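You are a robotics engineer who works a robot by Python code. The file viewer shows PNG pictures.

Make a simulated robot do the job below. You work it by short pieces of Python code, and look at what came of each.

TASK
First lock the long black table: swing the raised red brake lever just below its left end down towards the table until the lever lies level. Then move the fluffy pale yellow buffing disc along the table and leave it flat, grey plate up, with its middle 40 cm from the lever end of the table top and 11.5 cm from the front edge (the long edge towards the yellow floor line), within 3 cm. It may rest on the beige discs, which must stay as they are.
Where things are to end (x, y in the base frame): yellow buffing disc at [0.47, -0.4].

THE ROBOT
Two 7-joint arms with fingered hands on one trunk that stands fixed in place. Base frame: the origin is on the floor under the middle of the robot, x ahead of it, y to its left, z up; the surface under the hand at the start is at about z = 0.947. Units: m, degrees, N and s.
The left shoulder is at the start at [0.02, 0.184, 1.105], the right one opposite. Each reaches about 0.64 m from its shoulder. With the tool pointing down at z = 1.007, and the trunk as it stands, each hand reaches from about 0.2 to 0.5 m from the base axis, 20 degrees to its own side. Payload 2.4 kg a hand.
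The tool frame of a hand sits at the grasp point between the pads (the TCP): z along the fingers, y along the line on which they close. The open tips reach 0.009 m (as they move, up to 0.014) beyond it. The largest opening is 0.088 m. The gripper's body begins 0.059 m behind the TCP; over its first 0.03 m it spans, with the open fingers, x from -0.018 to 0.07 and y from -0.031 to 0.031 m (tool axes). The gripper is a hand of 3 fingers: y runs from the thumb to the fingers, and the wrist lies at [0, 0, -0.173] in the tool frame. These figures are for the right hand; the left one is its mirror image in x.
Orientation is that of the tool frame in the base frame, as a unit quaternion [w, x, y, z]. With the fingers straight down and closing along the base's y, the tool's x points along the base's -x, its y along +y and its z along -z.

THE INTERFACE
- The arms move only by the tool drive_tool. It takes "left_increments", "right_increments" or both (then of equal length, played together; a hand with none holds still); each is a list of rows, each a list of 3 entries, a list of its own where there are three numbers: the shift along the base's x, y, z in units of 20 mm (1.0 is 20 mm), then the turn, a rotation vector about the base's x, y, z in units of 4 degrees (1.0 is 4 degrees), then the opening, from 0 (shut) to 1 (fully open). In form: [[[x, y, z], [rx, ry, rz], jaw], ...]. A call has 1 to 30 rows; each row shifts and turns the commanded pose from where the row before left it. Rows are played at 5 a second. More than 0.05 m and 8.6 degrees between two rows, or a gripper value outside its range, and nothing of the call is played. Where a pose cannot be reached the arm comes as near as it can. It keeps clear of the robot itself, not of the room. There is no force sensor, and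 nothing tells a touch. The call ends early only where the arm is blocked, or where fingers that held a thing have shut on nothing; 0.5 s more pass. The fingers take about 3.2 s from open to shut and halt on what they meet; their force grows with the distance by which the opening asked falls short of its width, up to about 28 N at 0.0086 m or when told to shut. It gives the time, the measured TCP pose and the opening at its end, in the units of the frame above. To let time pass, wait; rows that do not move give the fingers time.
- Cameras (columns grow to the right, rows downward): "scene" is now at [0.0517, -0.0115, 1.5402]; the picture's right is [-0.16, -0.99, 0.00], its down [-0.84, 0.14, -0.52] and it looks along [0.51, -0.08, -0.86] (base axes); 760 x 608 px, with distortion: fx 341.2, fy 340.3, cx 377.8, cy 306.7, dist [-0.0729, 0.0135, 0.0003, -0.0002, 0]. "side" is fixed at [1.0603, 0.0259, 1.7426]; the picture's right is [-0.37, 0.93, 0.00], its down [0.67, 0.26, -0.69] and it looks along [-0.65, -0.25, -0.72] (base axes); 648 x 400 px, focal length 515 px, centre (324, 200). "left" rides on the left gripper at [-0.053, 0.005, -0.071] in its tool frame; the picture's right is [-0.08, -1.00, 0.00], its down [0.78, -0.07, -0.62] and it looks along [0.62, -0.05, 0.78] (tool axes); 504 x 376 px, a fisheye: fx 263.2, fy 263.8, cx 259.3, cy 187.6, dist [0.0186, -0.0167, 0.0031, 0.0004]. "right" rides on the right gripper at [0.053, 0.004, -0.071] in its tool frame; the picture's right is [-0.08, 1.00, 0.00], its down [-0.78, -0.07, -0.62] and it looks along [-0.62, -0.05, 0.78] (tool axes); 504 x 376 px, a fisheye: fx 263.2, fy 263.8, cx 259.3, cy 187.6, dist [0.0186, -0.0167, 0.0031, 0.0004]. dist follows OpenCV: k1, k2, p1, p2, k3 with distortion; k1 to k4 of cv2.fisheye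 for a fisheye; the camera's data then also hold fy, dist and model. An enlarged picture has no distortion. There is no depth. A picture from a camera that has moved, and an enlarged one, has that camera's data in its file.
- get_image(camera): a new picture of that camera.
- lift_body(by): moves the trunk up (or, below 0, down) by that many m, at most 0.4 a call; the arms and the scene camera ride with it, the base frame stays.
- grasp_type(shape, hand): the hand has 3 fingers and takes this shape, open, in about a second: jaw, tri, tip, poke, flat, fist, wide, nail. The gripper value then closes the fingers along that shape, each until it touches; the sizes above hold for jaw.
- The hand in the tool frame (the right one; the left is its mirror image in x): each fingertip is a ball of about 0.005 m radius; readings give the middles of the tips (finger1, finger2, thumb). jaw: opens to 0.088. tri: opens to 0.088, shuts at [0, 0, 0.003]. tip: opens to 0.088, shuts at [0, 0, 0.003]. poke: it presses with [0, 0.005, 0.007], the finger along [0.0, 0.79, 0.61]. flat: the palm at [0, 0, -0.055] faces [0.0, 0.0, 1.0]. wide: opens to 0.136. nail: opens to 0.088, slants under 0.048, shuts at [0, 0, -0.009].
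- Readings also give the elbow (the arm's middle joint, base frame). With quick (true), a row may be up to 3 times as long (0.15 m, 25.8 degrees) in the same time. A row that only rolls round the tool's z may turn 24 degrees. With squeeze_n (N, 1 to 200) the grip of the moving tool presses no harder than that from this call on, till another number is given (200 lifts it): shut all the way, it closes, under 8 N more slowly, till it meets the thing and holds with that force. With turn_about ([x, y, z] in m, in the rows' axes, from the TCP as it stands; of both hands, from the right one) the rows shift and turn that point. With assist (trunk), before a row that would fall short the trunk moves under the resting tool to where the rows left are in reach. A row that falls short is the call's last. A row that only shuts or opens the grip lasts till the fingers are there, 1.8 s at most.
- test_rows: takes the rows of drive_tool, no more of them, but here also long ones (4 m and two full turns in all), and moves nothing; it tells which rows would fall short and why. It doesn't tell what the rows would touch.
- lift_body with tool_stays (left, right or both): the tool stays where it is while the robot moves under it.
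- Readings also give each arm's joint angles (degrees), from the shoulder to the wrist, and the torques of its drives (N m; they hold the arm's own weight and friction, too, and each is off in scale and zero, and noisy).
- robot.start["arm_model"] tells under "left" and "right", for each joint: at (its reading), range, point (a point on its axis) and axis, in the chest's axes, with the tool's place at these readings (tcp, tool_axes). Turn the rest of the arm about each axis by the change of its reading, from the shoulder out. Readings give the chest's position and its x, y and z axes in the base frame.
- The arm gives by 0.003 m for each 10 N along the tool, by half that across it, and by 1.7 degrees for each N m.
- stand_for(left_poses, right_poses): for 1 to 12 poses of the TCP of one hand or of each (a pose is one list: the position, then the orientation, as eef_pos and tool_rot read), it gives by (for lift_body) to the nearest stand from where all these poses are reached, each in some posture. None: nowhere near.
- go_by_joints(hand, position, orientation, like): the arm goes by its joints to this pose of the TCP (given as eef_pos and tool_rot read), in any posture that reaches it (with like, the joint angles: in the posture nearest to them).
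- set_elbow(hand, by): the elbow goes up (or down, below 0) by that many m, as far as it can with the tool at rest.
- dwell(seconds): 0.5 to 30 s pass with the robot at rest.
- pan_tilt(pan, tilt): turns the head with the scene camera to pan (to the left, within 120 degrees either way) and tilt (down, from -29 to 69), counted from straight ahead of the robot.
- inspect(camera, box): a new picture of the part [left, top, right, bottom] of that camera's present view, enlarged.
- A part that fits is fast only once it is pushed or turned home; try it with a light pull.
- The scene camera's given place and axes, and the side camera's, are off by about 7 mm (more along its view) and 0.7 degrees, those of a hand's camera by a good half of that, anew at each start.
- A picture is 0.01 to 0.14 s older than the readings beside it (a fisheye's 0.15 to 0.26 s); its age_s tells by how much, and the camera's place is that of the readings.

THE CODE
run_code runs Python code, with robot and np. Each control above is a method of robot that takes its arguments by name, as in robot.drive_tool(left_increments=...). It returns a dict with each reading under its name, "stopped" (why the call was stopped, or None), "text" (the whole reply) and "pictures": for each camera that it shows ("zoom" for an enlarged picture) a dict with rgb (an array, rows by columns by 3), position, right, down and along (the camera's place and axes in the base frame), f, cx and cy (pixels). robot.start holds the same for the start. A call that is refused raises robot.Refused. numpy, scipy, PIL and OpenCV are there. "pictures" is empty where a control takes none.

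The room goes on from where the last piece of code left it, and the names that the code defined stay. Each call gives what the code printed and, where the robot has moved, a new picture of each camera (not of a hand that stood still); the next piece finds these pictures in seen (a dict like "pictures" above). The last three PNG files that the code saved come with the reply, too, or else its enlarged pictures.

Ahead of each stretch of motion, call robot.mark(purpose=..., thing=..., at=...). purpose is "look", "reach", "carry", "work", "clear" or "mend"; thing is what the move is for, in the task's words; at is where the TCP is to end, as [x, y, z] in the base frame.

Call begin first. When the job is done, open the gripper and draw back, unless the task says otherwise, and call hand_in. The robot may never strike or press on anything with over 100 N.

Request:
begin()

```text
The code runs in /workdir/runs/start0.
time_s: 0.0
left_eef_pos: [0.3635, 0.1766, 1.2237]
left_tool_rot: [0.0, 0.0, 1.0, 0.0]
left_gripper_width: 0.0879
left_shape: jaw
left_fingertips: [[-0.0079, 0.0496, 0.0028], [0.0087, 0.0496, 0.0027], [0.0001, -0.0502, 0.003]]
left_joint angles: [148.8, -5.7, -13.6, 39.6, 12.5, -110.4, 85.5]
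left_joint torques: [5.65, 0.16, 0.24, -2.24, 0.08, 0.02, 0.07]
left_elbow: [0.165, 0.1648, 1.2949]
right_eef_pos: [0.3699, -0.1591, 1.2265]
right_tool_rot: [0.0, 0.0, 1.0, -0.001]
right_gripper_width: 0.088
right_shape: jaw
right_fingertips: [[0.0074, 0.0495, 0.0044], [-0.0077, 0.0484, 0.004], [0.0, -0.0496, 0.0032]]
right_joint angles: [143.8, 1.7, 19.8, 30.3, -14.2, -114.8, -80.8]
right_joint torques: [6.31, 0.25, -0.04, -1.71, 0.07, -0.04, 0.0]
right_elbow: [0.1809, -0.1856, 1.2833]
trunk travel left (down, up): [-0.319, 0.511]
chest position: [0.0008, -0.0007, 1.1038]
chest axes: [[1.0, 0.0, -0.0003], [0.0, 1.0, 0.0], [0.0003, 0.0, 1.0]]
head pan, tilt: [-9.2, 58.8]
at 0 s; pictures: scene, right, left, side
```

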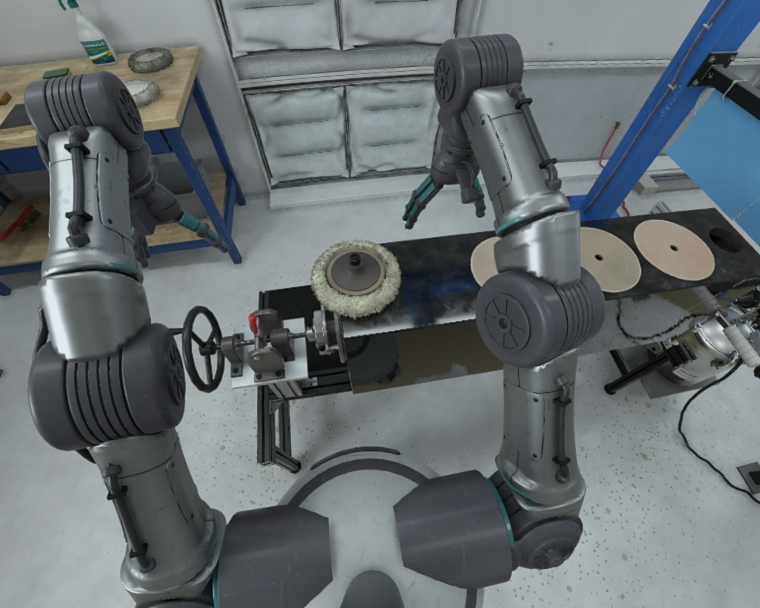

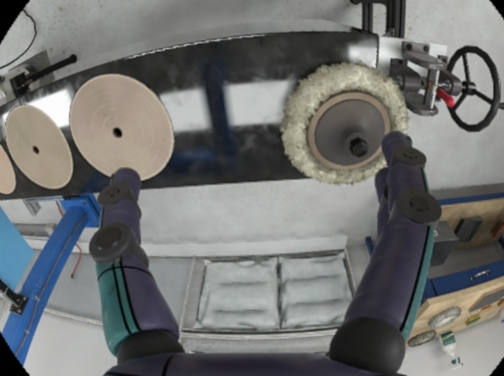

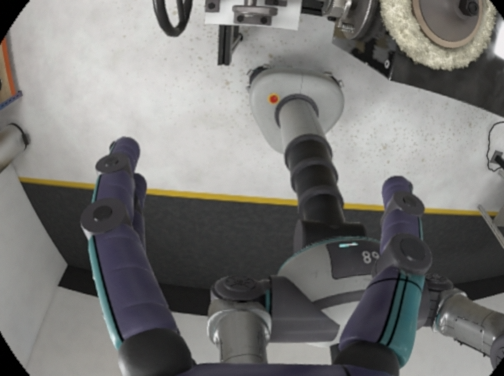

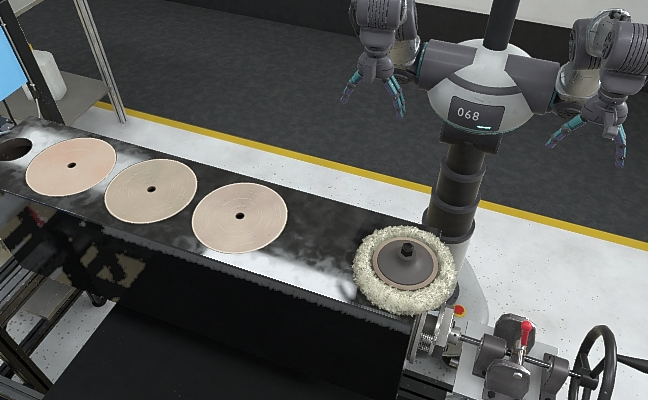

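```python
from PIL import Image
import cv2
print(robot.start.keys())
print(robot.start['arm_model'])
P0=robot.start['pictures']
for k,v in P0.items(): print(k,{a:b for a,b in v.items() if a!='rgb'})
z1=robot.inspect(camera='scene',box=[200,280,360,400])['pictures']['zoom']
z2=robot.inspect(camera='side',box=[440,290,600,400])['pictures']['zoom']
z3=robot.inspect(camera='right',box=[380,40,500,140])['pictures']['zoom']
for z in (z1,z2,z3): print({a:b for a,b in z.items() if a!='rgb'}, z['rgb'].shape)
```

```text
dict_keys(['stopped', 'text', 'time_s', 'left_eef_pos', 'left_tool_rot', 'left_gripper_width', 'left_shape', 'left_fingertips', 'left_joint angles', 'left_joint torques', 'left_elbow', 'right_eef_pos', 'right_tool_rot', 'right_gripper_width', 'right_shape', 'right_fingertips', 'right_joint angles', 'right_joint torques', 'right_elbow', 'trunk travel left (down, up)', 'chest position', 'chest axes', 'head pan, tilt', 'pictures', 'arm_model'])
{'left': {'at': [148.83, -5.66, -13.59, 39.57, 12.54, -110.39, 85.54], 'range': [[-66.0, 170.0], [-23.0, 147.0], [-147.0, 147.0], [2.0, 144.0], [-164.0, 164.0], [-115.0, 115.0], [-172.0, 172.0]], 'point': [[0.0197, 0.1232, 0.0002], [0.0197, 0.1843, 0.0002], [0.0566, 0.1773, 0.0613], [0.1649, 0.1669, 0.1913], [0.2225, 0.1657, 0.2399], [0.3628, 0.1766, 0.2923], [0.3628, 0.1766, 0.2373]], 'axis': [[0.0, -1.0, 0.0], [-0.8558, 0.0, 0.5173], [-0.5148, 0.0985, -0.8516], [-0.1515, 0.9673, 0.2035], [-0.9344, -0.073, -0.3487], [0.0779, -0.997, 0.0], [-0.0003, -0.0001, 1.0]], 'slides': [False, False, False, False, False, False, False], 'tcp': [0.3629, 0.1766, 0.1192], 'tool_axes': [[-1.0, -0.0001, -0.0003], [-0.0001, 1.0, 0.0001], [0.0003, 0.0001, -1.0]]}, 'right': {'at': [143.77, 1.73, 19.78, 30.29, -14.22, -114.82, -80.84], 'range': [[-66.0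, 170.0], [-23.0, 147.0], [-147.0, 147.0], [2.0, 144.0], [-164.0, 164.0], [-115.0, 115.0], [-172.0, 172.0]], 'point': [[0.0197, -0.1232, 0.0002], [0.0197, -0.1843, 0.0002], [0.0621, -0.1865, 0.0581], [0.181, -0.1827, 0.1788], [0.2348, -0.1805, 0.2315], [0.3693, -0.1588, 0.2946], [0.3693, -0.1588, 0.2396]], 'axis': [[0.0, -1.0, 0.0], [0.8068, 0.0, -0.5908], [0.5906, -0.0301, 0.8064], [-0.2563, 0.9406, 0.2228], [0.8959, 0.1446, 0.4201], [0.1593, -0.9872, 0.0], [0.0004, 0.0, -1.0]], 'slides': [False, False, False, False, False, False, False], 'tcp': [0.3694, -0.1588, 0.1215], 'tool_axes': [[-1.0, -0.0002, -0.0004], [-0.0002, 1.0, 0.0], [0.0004, 0.0, -1.0]]}}
scene {'position': array([ 0.0517, -0.0115,  1.5402]), 'right': array([-0.16  , -0.9871,  0.    ]), 'down': array([-0.8449,  0.137 , -0.5171]), 'along': array([ 0.5104, -0.0828, -0.8559]), 'f': 341.2, 'cx': 377.8, 'cy': 306.7, 'fy': 340.3, 'dist': array([-0.0729,  0.0135,  0.0003, -0.0002,  0.    ]), 'model': 'radial', 'age_s': 0.038}
right {'position': array([ 0.3161, -0.1552,  1.2962]), 'right': array([0.0852, 0.9963, 0.0012]), 'down': array([ 0.7796, -0.0674,  0.6226]), 'along': array([ 0.6204, -0.0521, -0.7825]), 'f': 263.2, 'cx': 259.3, 'cy': 187.6, 'fy': 263.8, 'dist': array([ 0.0186, -0.0167,  0.0031,  0.0004]), 'model': 'fisheye', 'age_s': 0.249}
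left {'position': array([0.4162, 0.1815, 1.2935]), 'right': array([ 8.430e-02, -9.964e-01, -8.000e-04]), 'down': array([-0.7809, -0.0666,  0.621 ]), 'along': array([-0.6188, -0.0517, -0.7839]), 'f': 263.2, 'cx': 259.3, 'cy': 187.6, 'fy': 263.8, 'dist': array([ 0.0186, -0.0167,  0.0031,  0.0004]), 'model': 'fisheye', 'age_s': 0.187}
side {'position': array([1.0603, 0.0259, 1.7426]), 'right': array([-0.3663,  0.9305,  0.    ]), 'down': array([ 0.6704,  0.2639, -0.6935]), 'along': array([-0.6453, -0.254 , -0.7204]), 'f': 515.0, 'cx': 324.0, 'cy': 200.0, 'age_s': 0.088}
{'position': array([ 0.0517, -0.0115,  1.5402]), 'right': array([-0.16  , -0.9871,  0.    ]), 'down': array([-0.8449,  0.137 , -0.5171]), 'along': array([ 0.5104, -0.0828, -0.8559]), 'f': 1578.0, 'cx': 842.4, 'cy': 144.7, 'age_s': 0.038} (607, 760, 3)
{'position': array([1.0603, 0.0259, 1.7426]), 'right': array([-0.3663,  0.9305,  0.    ]), 'down': array([ 0.6704,  0.2639, -0.6935]), 'along': array([-0.6453, -0.254 , -0.7204]), 'f': 1872.8, 'cx': -388.7, 'cy': -327.3, 'age_s': 0.088} (400, 648, 3)
{'position': array([ 0.3161, -0.1552,  1.2962]), 'right': array([0.0852, 0.9963, 0.0012]), 'down': array([ 0.7796, -0.0674,  0.6226]), 'along': array([ 0.6204, -0.0521, -0.7825]), 'f': 480.2, 'cx': -239.2, 'cy': 526.1, 'age_s': 0.249} (504, 504, 3)
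at 0 s; pictures: 002_zoom.png, 003_zoom.png, 004_zoom.png
```

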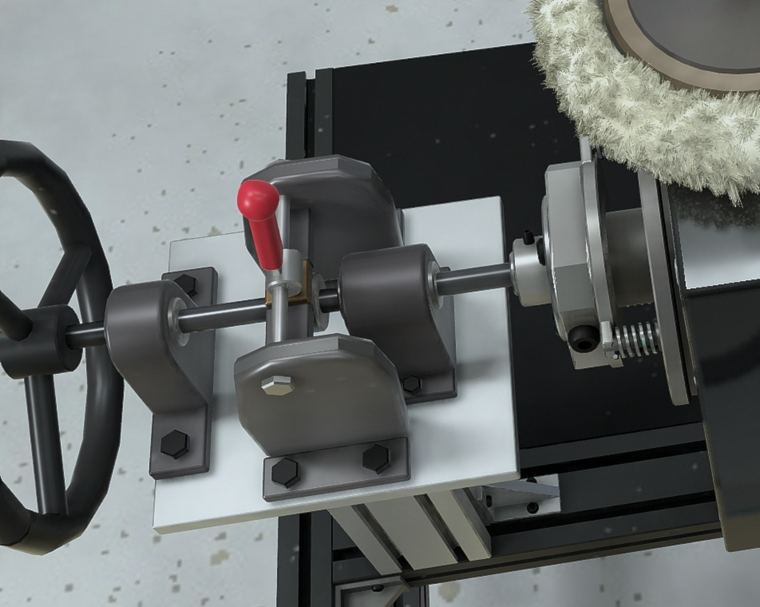

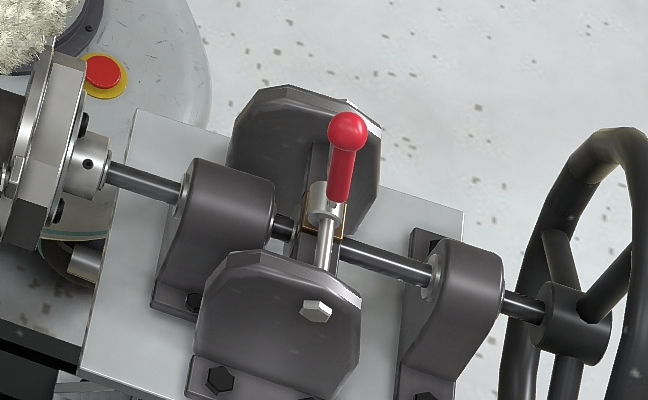

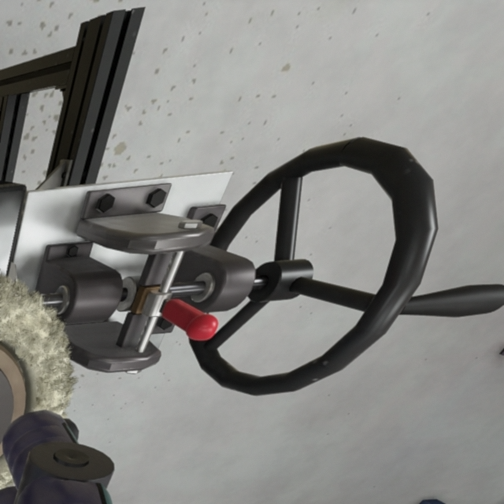

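```python
def ray(c,u,v):
    f=c['f'];fy=c.get('fy',f)
    K=np.array([[f,0,c['cx']],[0,fy,c['cy']],[0,0,1.]])
    p=np.array([[[u,v]]],float)
    if c.get('model')=='fisheye': x,y=cv2.fisheye.undistortPoints(p,K,np.array(c['dist'],float))[0,0]
    elif c.get('dist') is not None: x,y=cv2.undistortPoints(p,K,np.array(c['dist'],float))[0,0]
    else: x,y=(u-c['cx'])/f,(v-c['cy'])/fy
    d=x*np.array(c['right'])+y*np.array(c['down'])+np.array(c['along'])
    return np.array(c['position']),d/np.linalg.norm(d)
def tri(*obs):
    A=np.zeros((3,3));b=np.zeros(3);rs=[ray(*o) for o in obs]
    for o,d in rs:
        M=np.eye(3)-np.outer(d,d);A+=M;b+=M@o
    p=np.linalg.solve(A,b)
    return p.round(4),[round(float(np.linalg.norm(np.cross(p-o,d))),4) for o,d in rs]
def onz(c,u,v,z):
    o,d=ray(c,u,v);return (o+d*(z-o[2])/d[2]).round(4)
def proj(c,p):
    q=np.array(p)-c['position'];q=np.array([q@c['right'],q@c['down'],q@c['along']])
    f=c['f'];fy=c.get('fy',f);K=np.array([[f,0,c['cx']],[0,fy,c['cy']],[0,0,1.]])
    if c.get('model')=='fisheye': return cv2.fisheye.projectPoints(q.reshape(1,1,3),np.zeros(3),np.zeros(3),K,np.array(c['dist'],float))[0].ravel()
    if c.get('dist') is not None: return cv2.projectPoints(q.reshape(1,1,3),np.zeros(3),np.zeros(3),K,np.array(c['dist'],float))[0].ravel()
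    return (K@q)[:2]/q[2]
print('ball',tri((z1,258,199),(z2,347,131),(z3,204,326)),tri((z1,258,199),(z2,347,131)))
print('hub',tri((z1,283,272),(z2,325,203)))
print('boltnear',onz(z1,277,384,.92))
a1=robot.inspect(camera='scene',box=[225,295,305,360])['pictures']['zoom']
a2=robot.inspect(camera='scene',box=[300,225,420,325])['pictures']['zoom']
a3=robot.inspect(camera='side',box=[340,215,480,325])['pictures']['zoom']
```

```text
ball (array([0.4596, 0.1989, 0.8859]), [0.0057, 0.0037, 0.0041]) (array([0.4568, 0.1998, 0.885 ]), [0.0041, 0.0041])
hub (array([0.4557, 0.2087, 0.8131]), [0.005, 0.005])
boltnear [0.3435 0.1821 0.92  ]
at 0 s; pictures: 005_zoom.png, 006_zoom.png, 007_zoom.png
```

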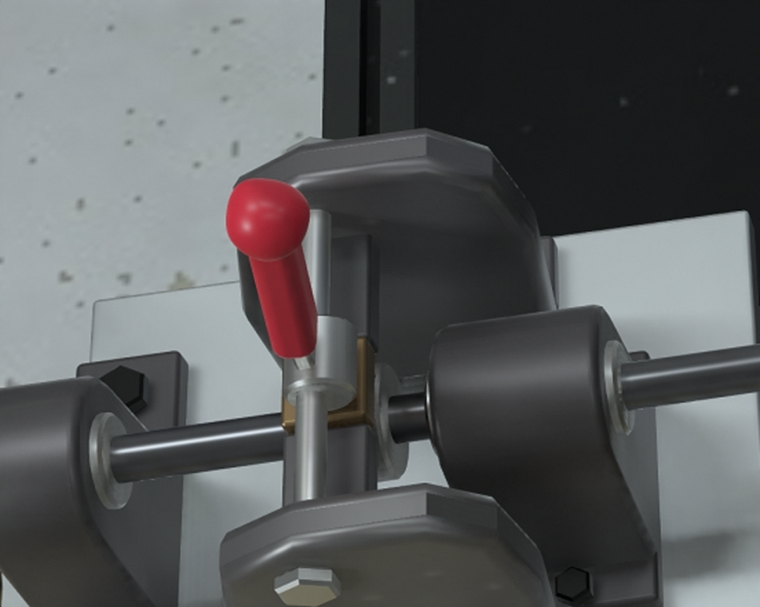

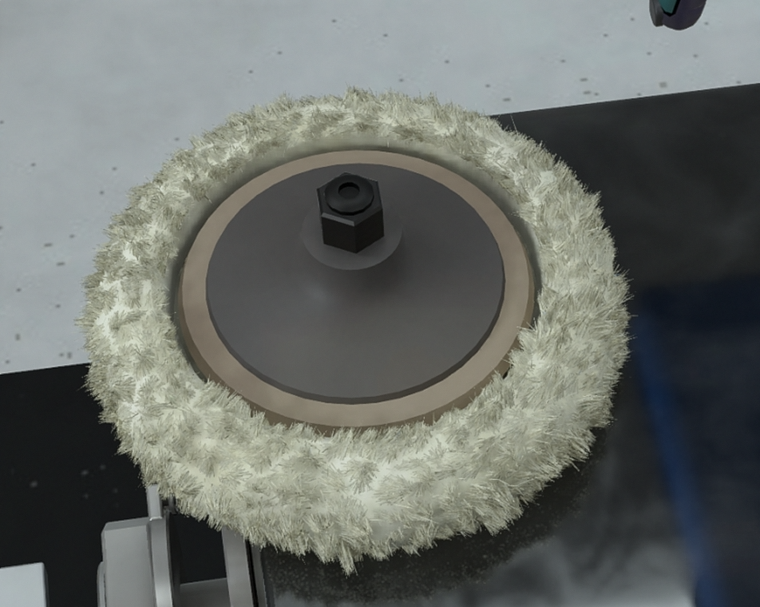

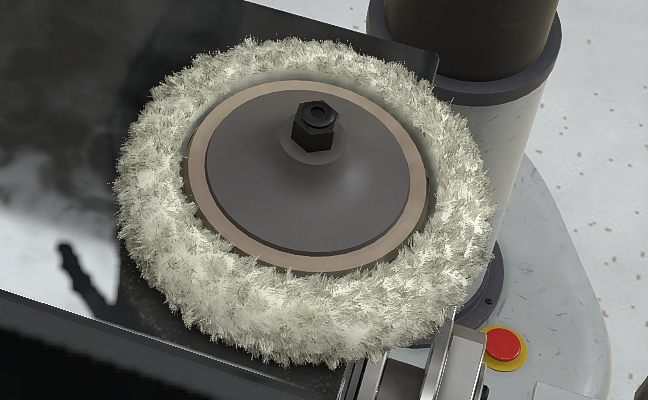

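```python
b1=robot.inspect(camera='right',box=[275,25,425,190])['pictures']['zoom']
b2=robot.inspect(camera='left',box=[374,0,504,100])['pictures']['zoom']
b3=robot.inspect(camera='left',box=[180,0,340,80])['pictures']['zoom']
print('nut',tri((a2,349,189),(a3,317,111)))
```

```text
nut (array([ 0.4742, -0.0404,  1.0331]), [0.0052, 0.0052])
at 0 s; pictures: 008_zoom.png, 009_zoom.png, 010_zoom.png
```

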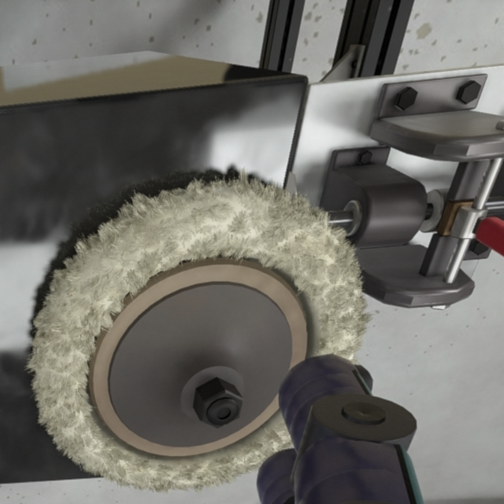

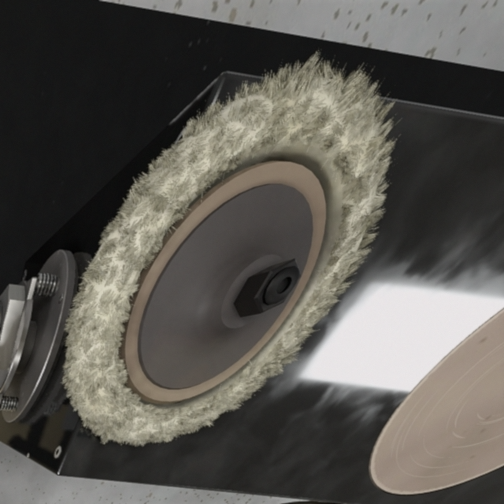

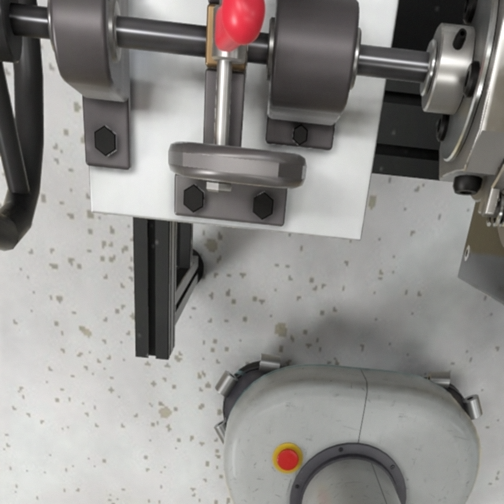

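```python
c1=robot.inspect(camera='side',box=[90,140,310,280])['pictures']['zoom']
c2=robot.inspect(camera='right',box=[10,50,190,200])['pictures']['zoom']
c3=robot.inspect(camera='scene',box=[570,190,760,320])['pictures']['zoom']
```

```text
at 0 s; pictures: 011_zoom.png, 012_zoom.png, 013_zoom.png
```

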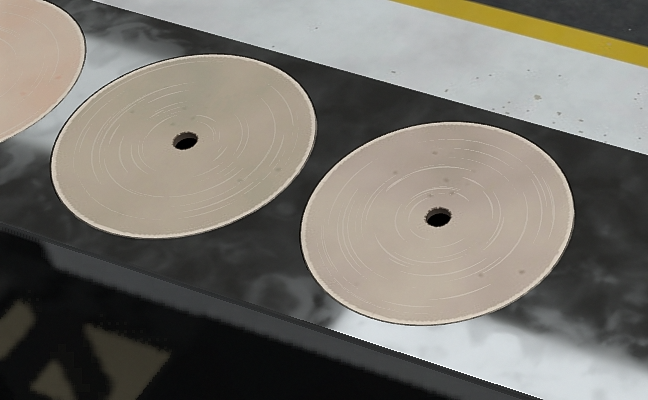

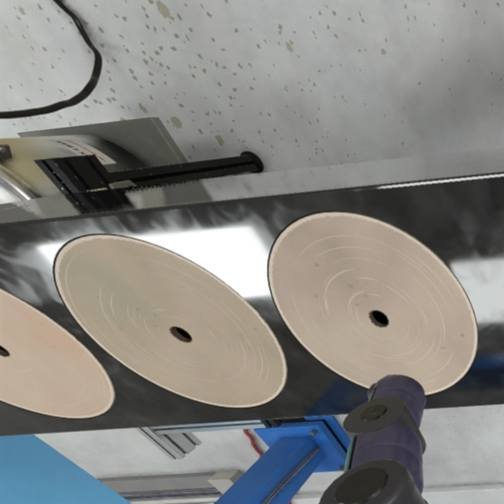

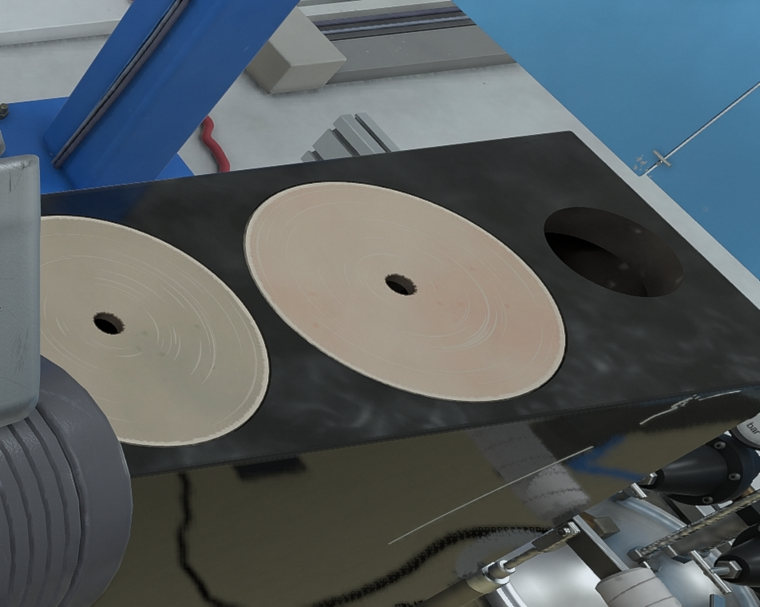

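```python
d1=robot.inspect(camera='left',box=[220,0,290,30])['pictures']['zoom']
d2=robot.inspect(camera='scene',box=[325,290,485,400])['pictures']['zoom']
d3=robot.inspect(camera='side',box=[490,305,560,385])['pictures']['zoom']
```

```text
at 0 s; pictures: 014_zoom.png, 015_zoom.png, 016_zoom.png
```

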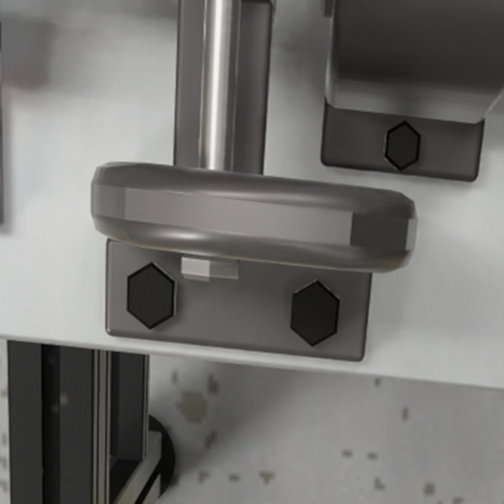

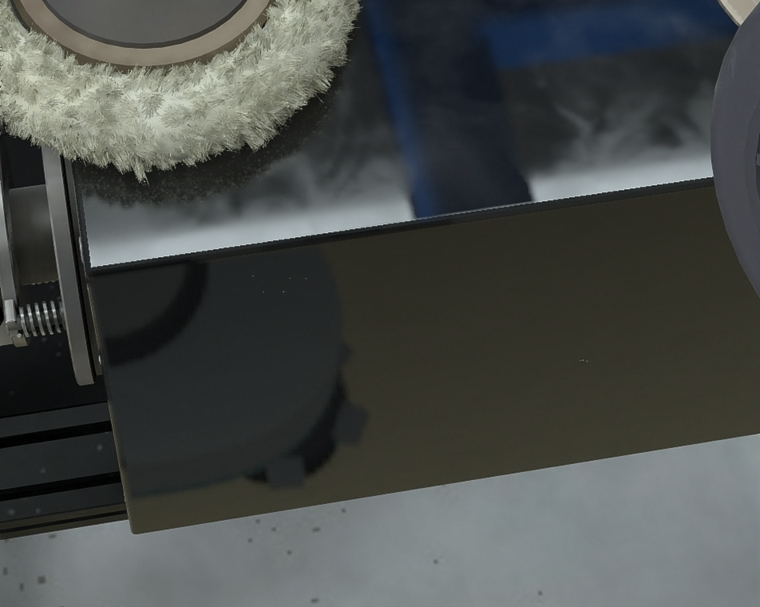

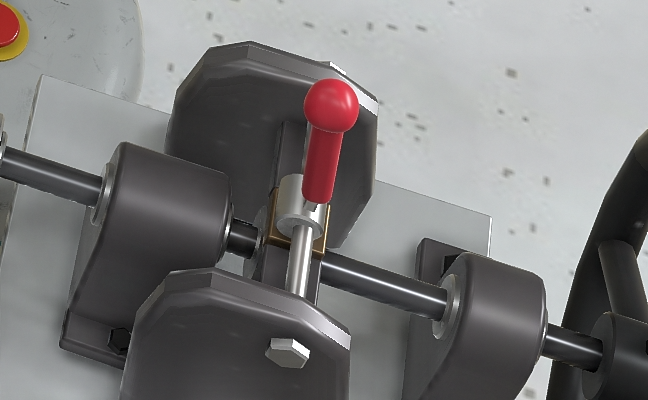

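```python
from scipy.optimize import least_squares
from scipy.spatial.transform import Rotation as R
S,D,L_,R_='scene','side','left','right'
obs={
'nut':[(S,a2,349,189),(D,a3,317,111),(R_,b1,223,411),(L_,b2,283,284)],
'ball':[(S,a1,267,219),(D,d3,331,105),(R_,z3,204,326)],
'boltL':[(S,z1,285,471),(L_,d1,150,296),(R_,b1,469,92)],
'boltR':[(S,z1,376,457),(L_,d1,315,313),(R_,b1,406,98)],
'boltB':[(S,z1,174,442),(L_,b3,105,139),(R_,z3,209,217)],
'boltC':[(S,z1,412,383),(L_,d1,402,146),(R_,b1,366,157)],
'plNL':[(S,z1,154,526),(L_,b3,91,211),(R_,z3,233,172),(D,d3,491,215)],
'plNR':[(S,z1,519,472),(L_,b3,360,238),(D,d3,41,75)],
'tabNL':[(R_,b1,305,78),(D,a3,437,53),(L_,b2,60,473),(S,d2,89,271)],
'disc1':[(D,c1,438,216),(R_,c2,379,318)],
'disc2':[(D,c1,185,140),(R_,c2,181,334),(S,c3,109,323)],
'pinN':[(S,a1,307,586),(L_,d1,210,268)],
}
cams=[S,D,L_,R_]
def adj(c,x):
    c=dict(c);r=R.from_rotvec(x[3:]);c['position']=np.array(c['position'])+x[:3]
    for k in('right','down','along'):c[k]=r.apply(c[k])
    return c
names=list(obs)
p0=np.array([tri(*[o[1:] for o in obs[n]])[0] for n in names])
for n in names: print(n,tri(*[o[1:] for o in obs[n]]))
def res(x):
    X={c:x[6*i:6*i+6] for i,c in enumerate(cams)};Pn=x[24:].reshape(-1,3);r=[]
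    for n,p in zip(names,Pn):
        for cn,c,u,v in obs[n]:
            o,d=ray(adj(c,X[cn]),u,v);q=(p-o)/np.linalg.norm(p-o);r+=list((q-d)/0.0012)
    for c in cams:
        s=1 if c in(S,D) else .55
        r+=list(X[c][:3]/(.005*s))+list(X[c][3:]/(np.radians(.45)*s))
    r.append((Pn[names.index('tabNL')][2]-.947)/.004)
    return np.array(r)
sol=least_squares(res,np.r_[np.zeros(24),p0.ravel()],x_scale=.01,loss='soft_l1')
CX={c:sol.x[6*i:6*i+6] for i,c in enumerate(cams)}
for c in cams:print(c,CX[c][:3].round(4),np.degrees(CX[c][3:]).round(2))
for n,p in zip(names,sol.x[24:].reshape(-1,3)):print(n,p.round(4),tri(*[(adj(c,CX[cn]),u,v) for cn,c,u,v in obs[n]])[1])
print(sol.cost)
```

```text
nut (array([ 0.478 , -0.043 ,  1.0359]), [0.0092, 0.0026, 0.0029, 0.0062])
ball (array([0.4594, 0.1991, 0.8857]), [0.0059, 0.0037, 0.0044])
boltL (array([0.3895, 0.2286, 0.7259]), [0.0106, 0.0108, 0.0014])
boltR (array([0.3894, 0.1801, 0.7269]), [0.0108, 0.0108, 0.001])
boltB (array([0.414 , 0.288 , 0.7256]), [0.01, 0.0122, 0.0027])
boltC (array([0.4285, 0.1596, 0.7303]), [0.011, 0.0107, 0.001])
plNL (array([0.3739, 0.2991, 0.719 ]), [0.0111, 0.0108, 0.0024, 0.0025])
plNR (array([0.3736, 0.1066, 0.7167]), [0.011, 0.0109, 0.0018])
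tabNL (array([ 0.3479, -0.001 ,  0.9539]), [0.0025, 0.003, 0.0081, 0.0101])
disc1 (array([ 0.4591, -0.3953,  0.952 ]), [0.0028, 0.0028])
disc2 (array([ 0.4599, -0.6077,  0.9465]), [0.0088, 0.001, 0.0096])
pinN (array([0.3998, 0.2077, 0.8088]), [0.0099, 0.0099])
scene [-0.0004 -0.005   0.0008] [-0.34 -0.5  -0.43]
side [-0.0004 -0.0008 -0.0017] [ 0.11 -0.37  0.16]
left [-0.0015  0.004  -0.0003] [0.2  0.14 0.  ]
right [ 0.0019 -0.001  -0.0002] [-0.19  0.02 -0.07]
nut [ 0.4819 -0.0467  1.0317] [0.0005, 0.0003, 0.0003, 0.0002]
ball [0.4655 0.194  0.8853] [0.0006, 0.0004, 0.0008]
boltL [0.3921 0.2249 0.7276] [0.0002, 0.0002, 0.0003]
boltR [0.3921 0.1767 0.7274] [0.0002, 0.0001, 0.0002]
boltB [0.4179 0.2838 0.7278] [0.0016, 0.0018, 0.0033]
boltC [0.4312 0.1564 0.73  ] [0.0002, 0.0, 0.0002]
plNL [0.3782 0.2975 0.7158] [0.0006, 0.0001, 0.0006, 0.0001]
plNR [0.378  0.1043 0.7099] [0.0003, 0.0003, 0.0004]
tabNL [ 0.3508 -0.0037  0.9486] [0.0003, 0.0003, 0.0002, 0.0005]
disc1 [ 0.4634 -0.3995  0.945 ] [0.0002, 0.0002]
disc2 [ 0.4638 -0.6172  0.9432] [0.0, 0.0002, 0.0002]
pinN [0.4021 0.2044 0.8124] [0.0002, 0.0002]
11.32288934157154
at 0 s; pictures: none, as the robot has not moved
```

```python
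def T(*o): return tri(*[(adj(c,CX[cn]),u,v) for cn,c,u,v in o])
def onx(c,u,v,x):
    o,d=ray(c,u,v);return (o+d*(x-o[0])/d[0]).round(4)
print('rod base',T((S,a1,297,347),(D,d3,317,192),(R_,z3,170,310)))
print('pin far bolt',onx(adj(d3,CX[D]),287,354,.529))
print('pin at hub near',onx(adj(a1,CX[S]),312,392,.455), 'far',onx(adj(d3,CX[D]),303,228,.476))
print('shaft',onx(adj(a1,CX[S]),118,460,.465),onx(adj(a1,CX[S]),625,383,.465),onx(adj(d3,CX[D]),100,189,.465))
print('bearing top',onx(adj(a1,CX[S]),440,362,.465),onx(adj(a1,CX[S]),600,345,.465),onx(adj(d3,CX[D]),220,205,.465))
print('cheek top',T((S,a1,424,497),(D,d3,252,47)))
print('wheel hub',T((S,z1,35,338),(D,z2,577,325),(R_,z3,288,280)))
print('flange',onx(adj(z1,CX[S]),565,215,.465))
# disc fluff extent
for u,v in[(85,330),(630,310),(350,95),(350,560)]: print(onz(adj(a2,CX[S]),u,v,.97))
for u,v in[(206,285),(505,280),(355,163),(355,398)]: print('plate',onz(adj(a2,CX[S]),u,v,.99))
for u,v in[(206,165),(411,175),(305,89),(310,252)]: print('plate side',onz(adj(a3,CX[D]),u,v,.99))
def Q(r): q=r.as_quat();return [q[3],q[0],q[1],q[2]]
def RQ(q): return R.from_quat([q[1],q[2],q[3],q[0]])
Rd=RQ([0,0,1,0])
e1=robot.inspect(camera='scene',box=[338,245,374,275])['pictures']['zoom']
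e2=robot.inspect(camera='side',box=[387,235,427,267])['pictures']['zoom']
e3=robot.inspect(camera='right',box=[335,122,380,167])['pictures']['zoom']
```

```text
rod base (array([0.4663, 0.205 , 0.826 ]), [0.0031, 0.0003, 0.0032])
pin far bolt [0.529  0.2052 0.8112]
pin at hub near [0.455  0.2028 0.8157] far [0.476  0.2039 0.8139]
shaft [0.465  0.2657 0.776 ] [0.465  0.1308 0.7775] [0.465  0.132  0.7759]
bearing top [0.465  0.1734 0.8038] [0.465  0.1325 0.8004] [0.465  0.1759 0.7932]
cheek top (array([0.4131, 0.1714, 0.83  ]), [0.0006, 0.0006])
wheel hub (array([0.4661, 0.3418, 0.7803]), [0.0017, 0.0012, 0.0024])
flange [0.465  0.0549 0.83  ]
[0.4875 0.0475 0.97  ]
[ 0.4651 -0.1394  0.97  ]
[ 0.5798 -0.0568  0.97  ]
[ 0.3819 -0.0303  0.97  ]
plate [0.4843 0.0038 0.99  ]
plate [ 0.4699 -0.096   0.99  ]
plate [ 0.5294 -0.0529  0.99  ]
plate [ 0.4303 -0.0395  0.99  ]
plate side [ 0.5016 -0.0928  0.99  ]
plate side [0.47   0.0034 0.99  ]
plate side [ 0.4363 -0.0601  0.99  ]
plate side [ 0.5326 -0.031   0.99  ]
at 0 s; pictures: 017_zoom.png, 018_zoom.png, 019_zoom.png
```

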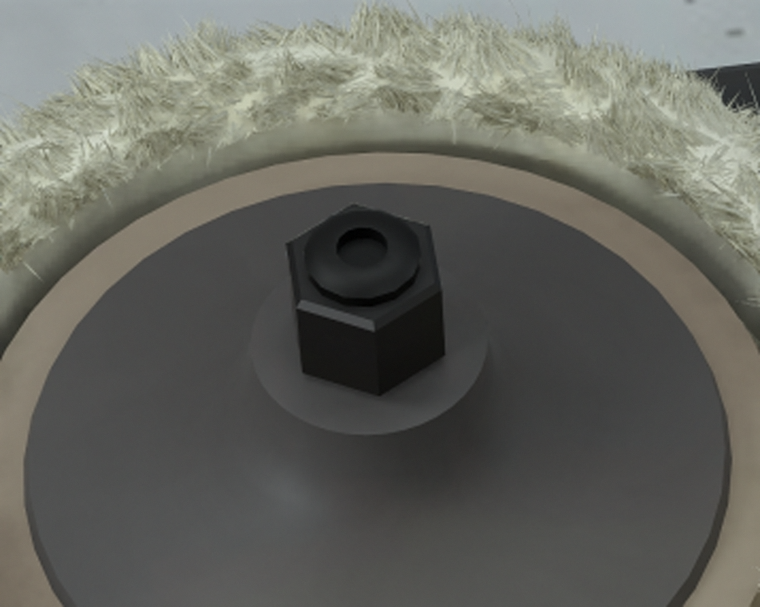

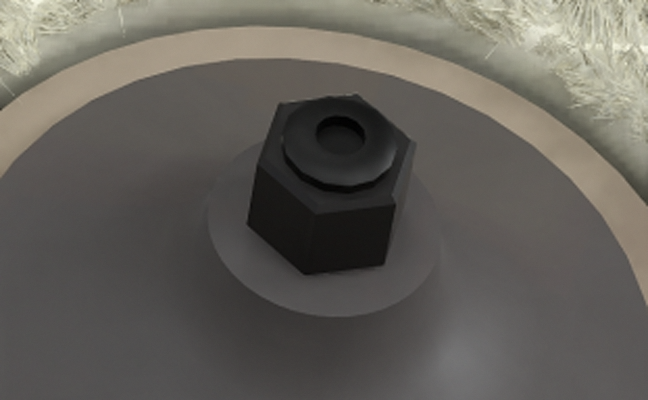

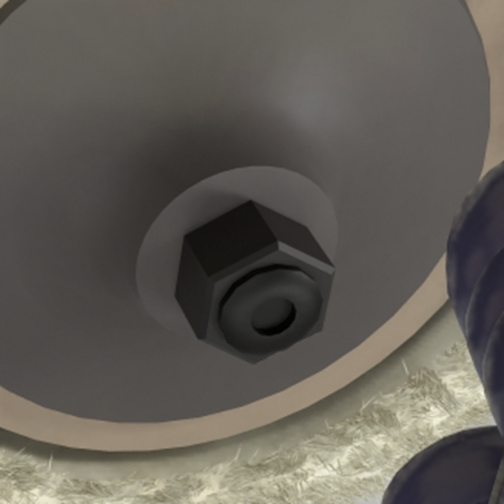

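```python
print('rod',onx(adj(a1,CX[S]),294,343,.4655),onx(adj(d3,CX[D]),317,192,.4655))
print('nut corner top',T((S,e1,375,331),(R_,e3,278,241)),'bottom',T((S,e1,380,396),(R_,e3,251,200)))
print('nut corner top',T((S,e1,297,309),(R_,e3,334,268)),'bottom',T((S,e1,303,373),(R_,e3,306,226)))
print('nut corner top',T((S,e1,441,291),(R_,e3,209,277)),'bottom',T((S,e1,445,355),(R_,e3,184,236)))
for u,v in[(375,331),(297,309),(286,243),(354,205),(430,226),(441,291)]: print(onz(adj(e1,CX[S]),u,v,1.027))
for u,v in[(258,166),(316,213),(395,204),(416,143),(358,95),(278,103)]: print('s',onz(adj(e2,CX[D]),u,v,1.027))
C=np.array([.4655,.2043,.8125]);LL=.0735;BT=np.array([0,.0024,.0154])
def lever_pose(th):
    s=np.clip((th-8)/82,0,1)
    r=R.from_euler('x',-(55-40*s),degrees=True)*R.from_euler('y',-(18-5*s),degrees=True)*Rd
    b=C+LL*np.array([0,-np.sin(np.radians(th)),np.cos(np.radians(th))])
    return b-r.apply(BT),r
def rows_from(p,r,poses):
    rows=[]
    for (q,s,j) in poses:
        rows.append([((q-p)/.02).tolist(),(np.degrees((s*r.inv()).as_rotvec())/4).tolist(),float(j)]);p,r=q,s
    return rows
def slerp(a,b,t): return R.from_rotvec((b*a.inv()).as_rotvec()*t)*a
def ease(t): return t*t*(3-2*t)
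def bez(ps,t):
    ps=[np.array(p,float) for p in ps]
    while len(ps)>1: ps=[a*(1-t)+b*t for a,b in zip(ps,ps[1:])]
    return ps[0]
st=robot.start
pl=np.array(st['left_eef_pos']);rl=RQ(st['left_tool_rot'])
p8,r8=lever_pose(8);pre=p8-r8.apply([0,0,.022])
N=18
app=[(bez([pl,pre-r8.apply([0,0,.06])+[0,0,.08],pre],ease(i/N)),slerp(rl,r8,ease(i/N)),max(0,1-i/16)) for i in range(1,N+1)]
sw=[(*lever_pose(t),0) for t in np.linspace(8,90,10)]
print(pre,p8,sw[-1][0])
rows=rows_from(pl,rl,app+sw)
print(robot.test_rows(left_increments=rows)['text'])
```

```text
rod [0.4655 0.2052 0.8238] [0.4655 0.205  0.825 ]
nut corner top (array([ 0.4709, -0.0465,  1.0281]), [0.0006, 0.0006]) bottom (array([ 0.4709, -0.0465,  1.014 ]), [0.0006, 0.0006])
nut corner top (array([ 0.4768, -0.0366,  1.0277]), [0.0006, 0.0006]) bottom (array([ 0.4766, -0.0365,  1.014 ]), [0.0005, 0.0005])
nut corner top (array([ 0.4768, -0.0563,  1.0277]), [0.0006, 0.0006]) bottom (array([ 0.4769, -0.0564,  1.0136]), [0.0006, 0.0006])
[ 0.4711 -0.0468  1.027 ]
[ 0.4767 -0.0368  1.027 ]
[ 0.4885 -0.0368  1.027 ]
[ 0.4937 -0.0469  1.027 ]
[ 0.4882 -0.0567  1.027 ]
[ 0.4766 -0.0566  1.027 ]
s [ 0.4883 -0.0555  1.027 ]
s [ 0.4933 -0.0458  1.027 ]
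s [ 0.4877 -0.0359  1.027 ]
s [ 0.4761 -0.036   1.027 ]
s [ 0.4707 -0.0458  1.027 ]
s [ 0.4763 -0.056   1.027 ]
[0.45394276 0.22183103 0.9076525 ] [0.46074114 0.20469172 0.89565142] [0.46203575 0.13236544 0.82761517]
every row is in reach
left fingertips at the last pose, as now bent (base frame): [[0.47, 0.18, 0.814], [0.454, 0.179, 0.81], [0.462, 0.083, 0.838]]
at 0 s; pictures: scene, side
```

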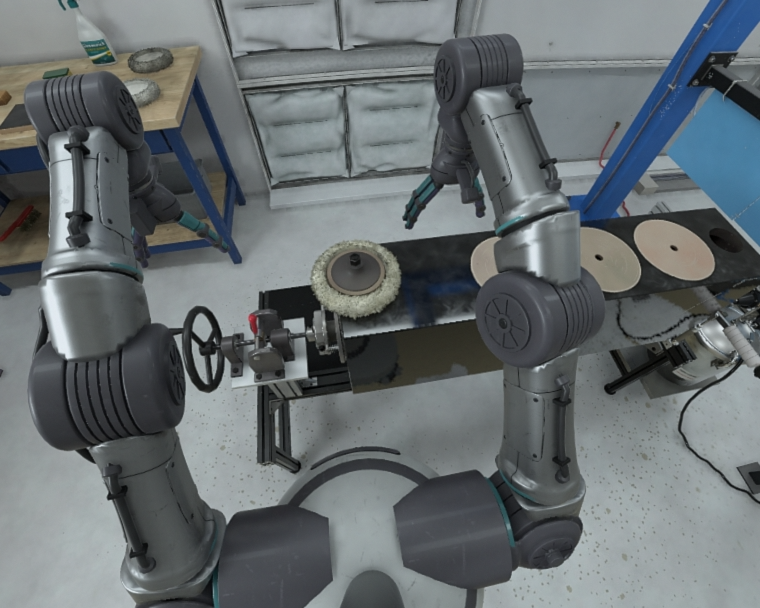

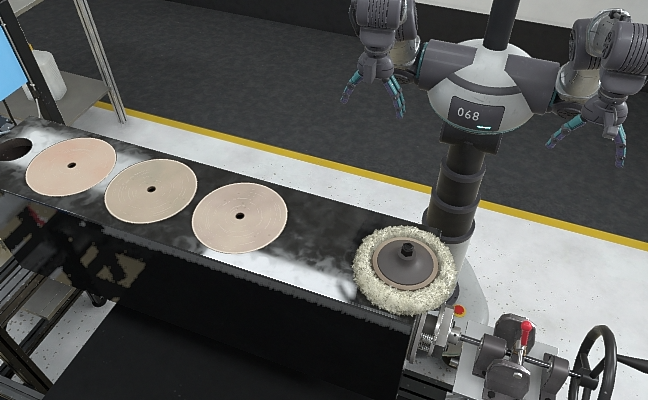

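```python
robot.mark(purpose='reach',thing='red brake lever',at=pre.tolist())
o=robot.drive_tool(left_increments=rows_from(pl,rl,app))
print(o['text'])
f1=robot.inspect(camera='side',box=[480,280,600,385])['pictures']['zoom']
f2=robot.inspect(camera='scene',box=[195,280,305,365])['pictures']['zoom']
f3=robot.inspect(camera='left',box=[180,120,340,280])['pictures']['zoom']
```

```text
time_s: 4.1
left_eef_pos: [0.4526, 0.2226, 0.9072]
left_tool_rot: [0.138, -0.072, 0.875, -0.458]
left_gripper_width: 0.0
left_shape: jaw
left_fingertips: [[-0.0085, 0.0016, 0.0018], [0.008, 0.0006, 0.0026], [0.0002, 0.0013, 0.0007]]
left_joint angles: [103.6, 33.8, 14.0, 56.7, 41.0, -61.5, 45.5]
left_joint torques: [7.52, -1.31, 1.43, -1.82, 0.25, -0.1, 0.06]
left_elbow: [0.2237, 0.3116, 1.1292]
right_eef_pos: [0.3702, -0.159, 1.2262]
right_tool_rot: [0.0, 0.0, 1.0, -0.001]
right_gripper_width: 0.088
right_shape: jaw
right_fingertips: [[0.0074, 0.0495, 0.0044], [-0.0077, 0.0484, 0.004], [0.0, -0.0496, 0.0032]]
right_joint angles: [143.6, 1.7, 19.8, 30.1, -14.2, -114.8, -80.9]
right_joint torques: [6.33, 0.31, -0.11, -1.6, 0.08, -0.03, 0.01]
right_elbow: [0.1809, -0.1823, 1.2845]
left joints allow a turn about the tool's z of: [240.0, -130.0]
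trunk travel left (down, up): [-0.319, 0.511]
chest position: [0.0008, -0.0006, 1.1038]
chest axes: [[1.0, 0.0, -0.0003], [0.0, 1.0, -0.0001], [0.0003, 0.0001, 1.0]]
head pan, tilt: [-9.2, 58.8]
at 4 s; pictures: scene, left, side, 023_zoom.png, 024_zoom.png, 025_zoom.png
```

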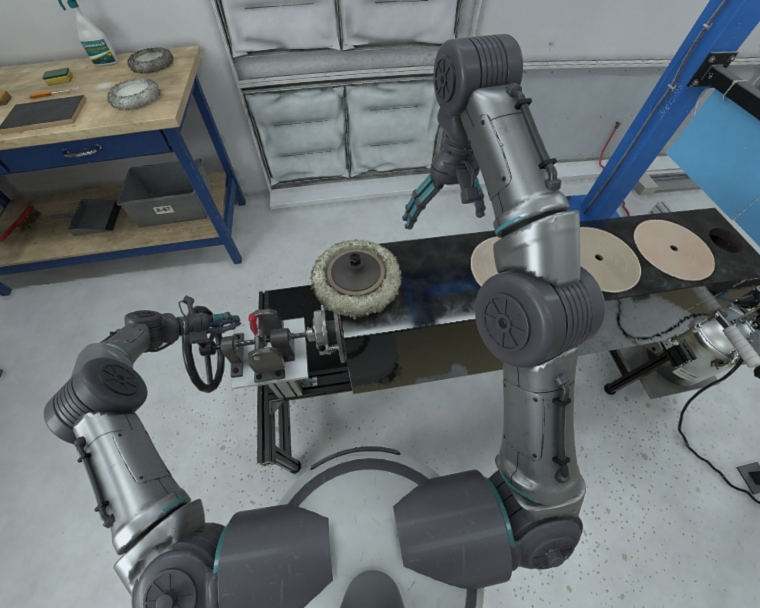

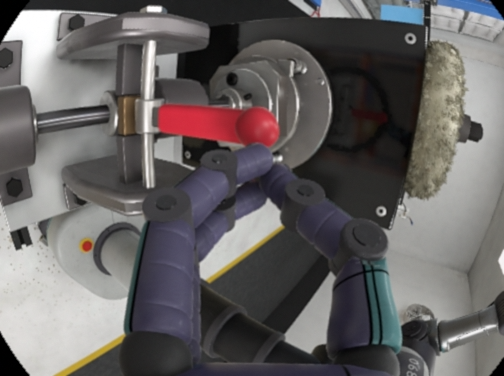

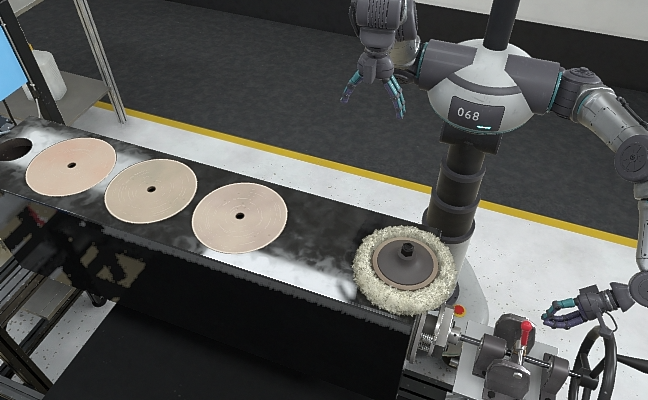

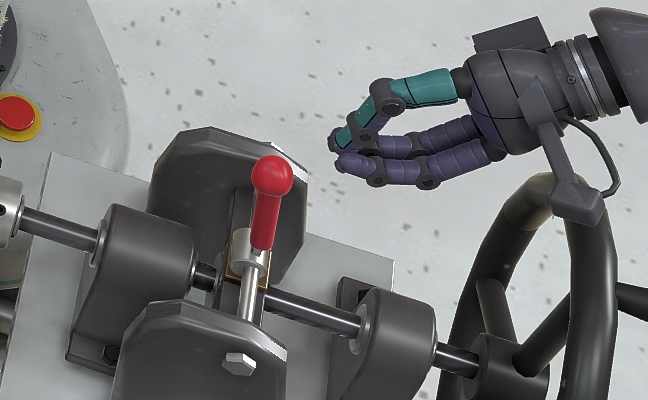

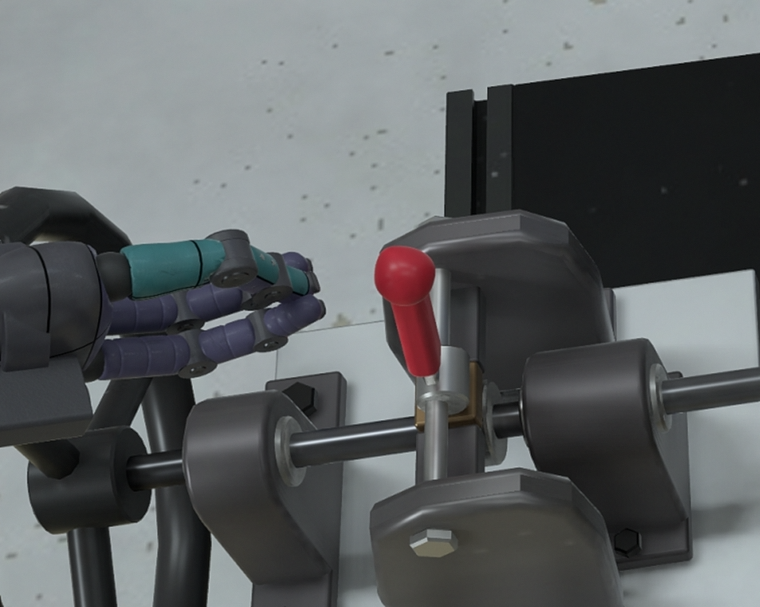

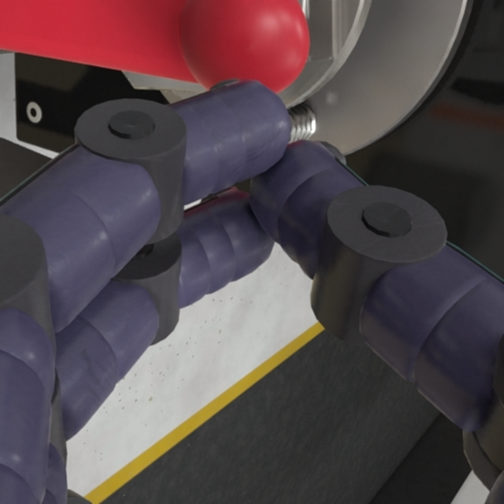

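```python
pl=np.array(o['left_eef_pos']);rl=RQ(o['left_tool_rot'])
tips=[pl+rl.apply(t) for t in o['left_fingertips']]
Lc=seen['left']
for nm,cn,c in[('f1',D,f1),('f2',S,f2)]:
    im=np.ascontiguousarray(c['rgb']).copy()
    for t in tips+[np.array([.4655,.194,.8853])]:
        uv=proj(adj(c,CX[cn]),t);print(nm,uv.round(1))
        cv2.circle(im,tuple(int(round(x)) for x in uv),int(.005*c['f']/np.dot(t-c['position'],c['along'])),(255,255,0),1)
    Image.fromarray(im).save(nm+'.png')
print([proj(f3,t).round(0) for t in tips],proj(f3,[.4655,.194,.8853]),f3['f'])
print(proj(Lc,[.4655,.194,.8853]),proj(Lc,C))
```

```text
f1 [352.  164.6]
f1 [341.7 137.2]
f1 [349.9 149.5]
f1 [273.2 173.7]
f2 [284.4 267. ]
f2 [301.9 310.1]
f2 [288.6 290.5]
f2 [401.5 274.7]
[array([253., 114.]), array([249., 227.]), array([249., 185.])] [247.48849565  30.09255065] 771.6
[258.62534875 126.92044481] [148.13181211 115.0870264 ]
at 4 s; pictures: f1.png, f2.png
```

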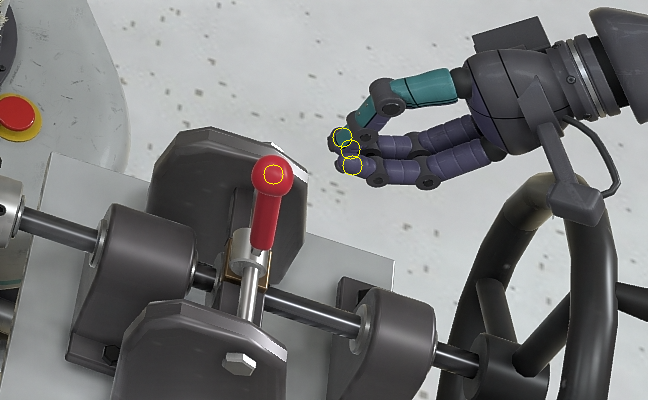

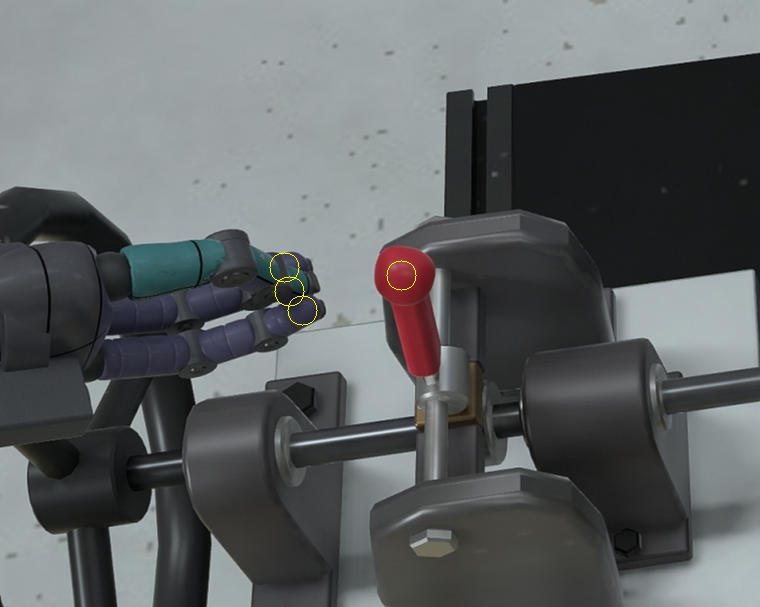

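```python
TIP=np.array([0,.001,.002])
def lever_pose(th,rr=.059,off=.0125):
    s=np.clip((th-8)/82,0,1)
    r=R.from_euler('x',-(55-40*s),degrees=True)*R.from_euler('y',-(18-6*s),degrees=True)*Rd
    t=np.radians(th)
    b=C+rr*np.array([0,-np.sin(t),np.cos(t)])+off*np.array([0,np.cos(t),np.sin(t)])+[-.0025,0,0]
    return b-r.apply(TIP),r
p8,r8=lever_pose(8)
path=[(bez([pl,p8+[-.002,.014,.003],p8],t),r8,0) for t in(.25,.5,.75,1)]
path+=[(*lever_pose(t),0) for t in[14,21,28,35,42,49,56,63,69,75,80,84,87.5,90]]
for p,_,_ in path[:6]:print(p.round(4))
rows=rows_from(pl,rl,path)
t=robot.test_rows(left_increments=rows);print(t['text'])
if 'every row is in reach' in t['text']:
    robot.mark(purpose='work',thing='red brake lever',at=path[-1][0].tolist())
    o=robot.drive_tool(left_increments=rows);print(o['text'],path[-1][0])
    f1=robot.inspect(camera='side',box=[460,300,560,385])['pictures']['zoom']
    f2=robot.inspect(camera='scene',box=[230,295,320,370])['pictures']['zoom']
    f3=robot.inspect(camera='left',box=[90,70,350,260])['pictures']['zoom']
```

```text
[0.4561 0.2221 0.8941]
[0.4589 0.2197 0.8842]
[0.461  0.2155 0.8777]
[0.4624 0.2095 0.8746]
[0.4624 0.203  0.8747]
[0.4624 0.1956 0.8741]
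every row is in reach
left fingertips at the last pose, as now bent (base frame): [[0.472, 0.145, 0.827], [0.456, 0.144, 0.824], [0.463, 0.145, 0.828]]
time_s: 8.2
left_eef_pos: [0.464, 0.1442, 0.8275]
left_tool_rot: [0.104, -0.013, 0.986, -0.128]
left_gripper_width: 0.0
left_shape: jaw
left_fingertips: [[-0.0078, -0.0025, 0.0012], [0.008, -0.0031, 0.0015], [-0.0007, 0.0054, -0.001]]
left_joint angles: [103.8, -1.5, -3.4, 61.4, 33.2, -34.0, 66.1]
left_joint torques: [8.49, -0.44, 0.13, -2.23, 0.07, 0.13, 0.09]
left_elbow: [0.2562, 0.1789, 1.1375]
right_eef_pos: [0.3702, -0.1591, 1.2261]
right_tool_rot: [0.0, 0.0, 1.0, -0.001]
right_gripper_width: 0.088
right_shape: jaw
right_fingertips: [[0.0074, 0.0495, 0.0044], [-0.0077, 0.0484, 0.004], [0.0, -0.0496, 0.0032]]
right_joint angles: [143.6, 1.7, 19.8, 30.1, -14.2, -114.8, -80.9]
right_joint torques: [6.27, 0.25, -0.06, -1.7, 0.1, -0.02, 0.0]
right_elbow: [0.1809, -0.1823, 1.2845]
left joints allow a turn about the tool's z of: [290.0, -120.0]
trunk travel left (down, up): [-0.319, 0.511]
chest position: [0.0008, -0.0007, 1.1038]
chest axes: [[1.0, 0.0, -0.0003], [0.0, 1.0, 0.0], [0.0003, 0.0, 1.0]]
head pan, tilt: [-9.2, 58.8] [0.46258418 0.1448404  0.82714846]
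at 8 s; pictures: scene, left, side, 029_zoom.png, 030_zoom.png, 031_zoom.png
```

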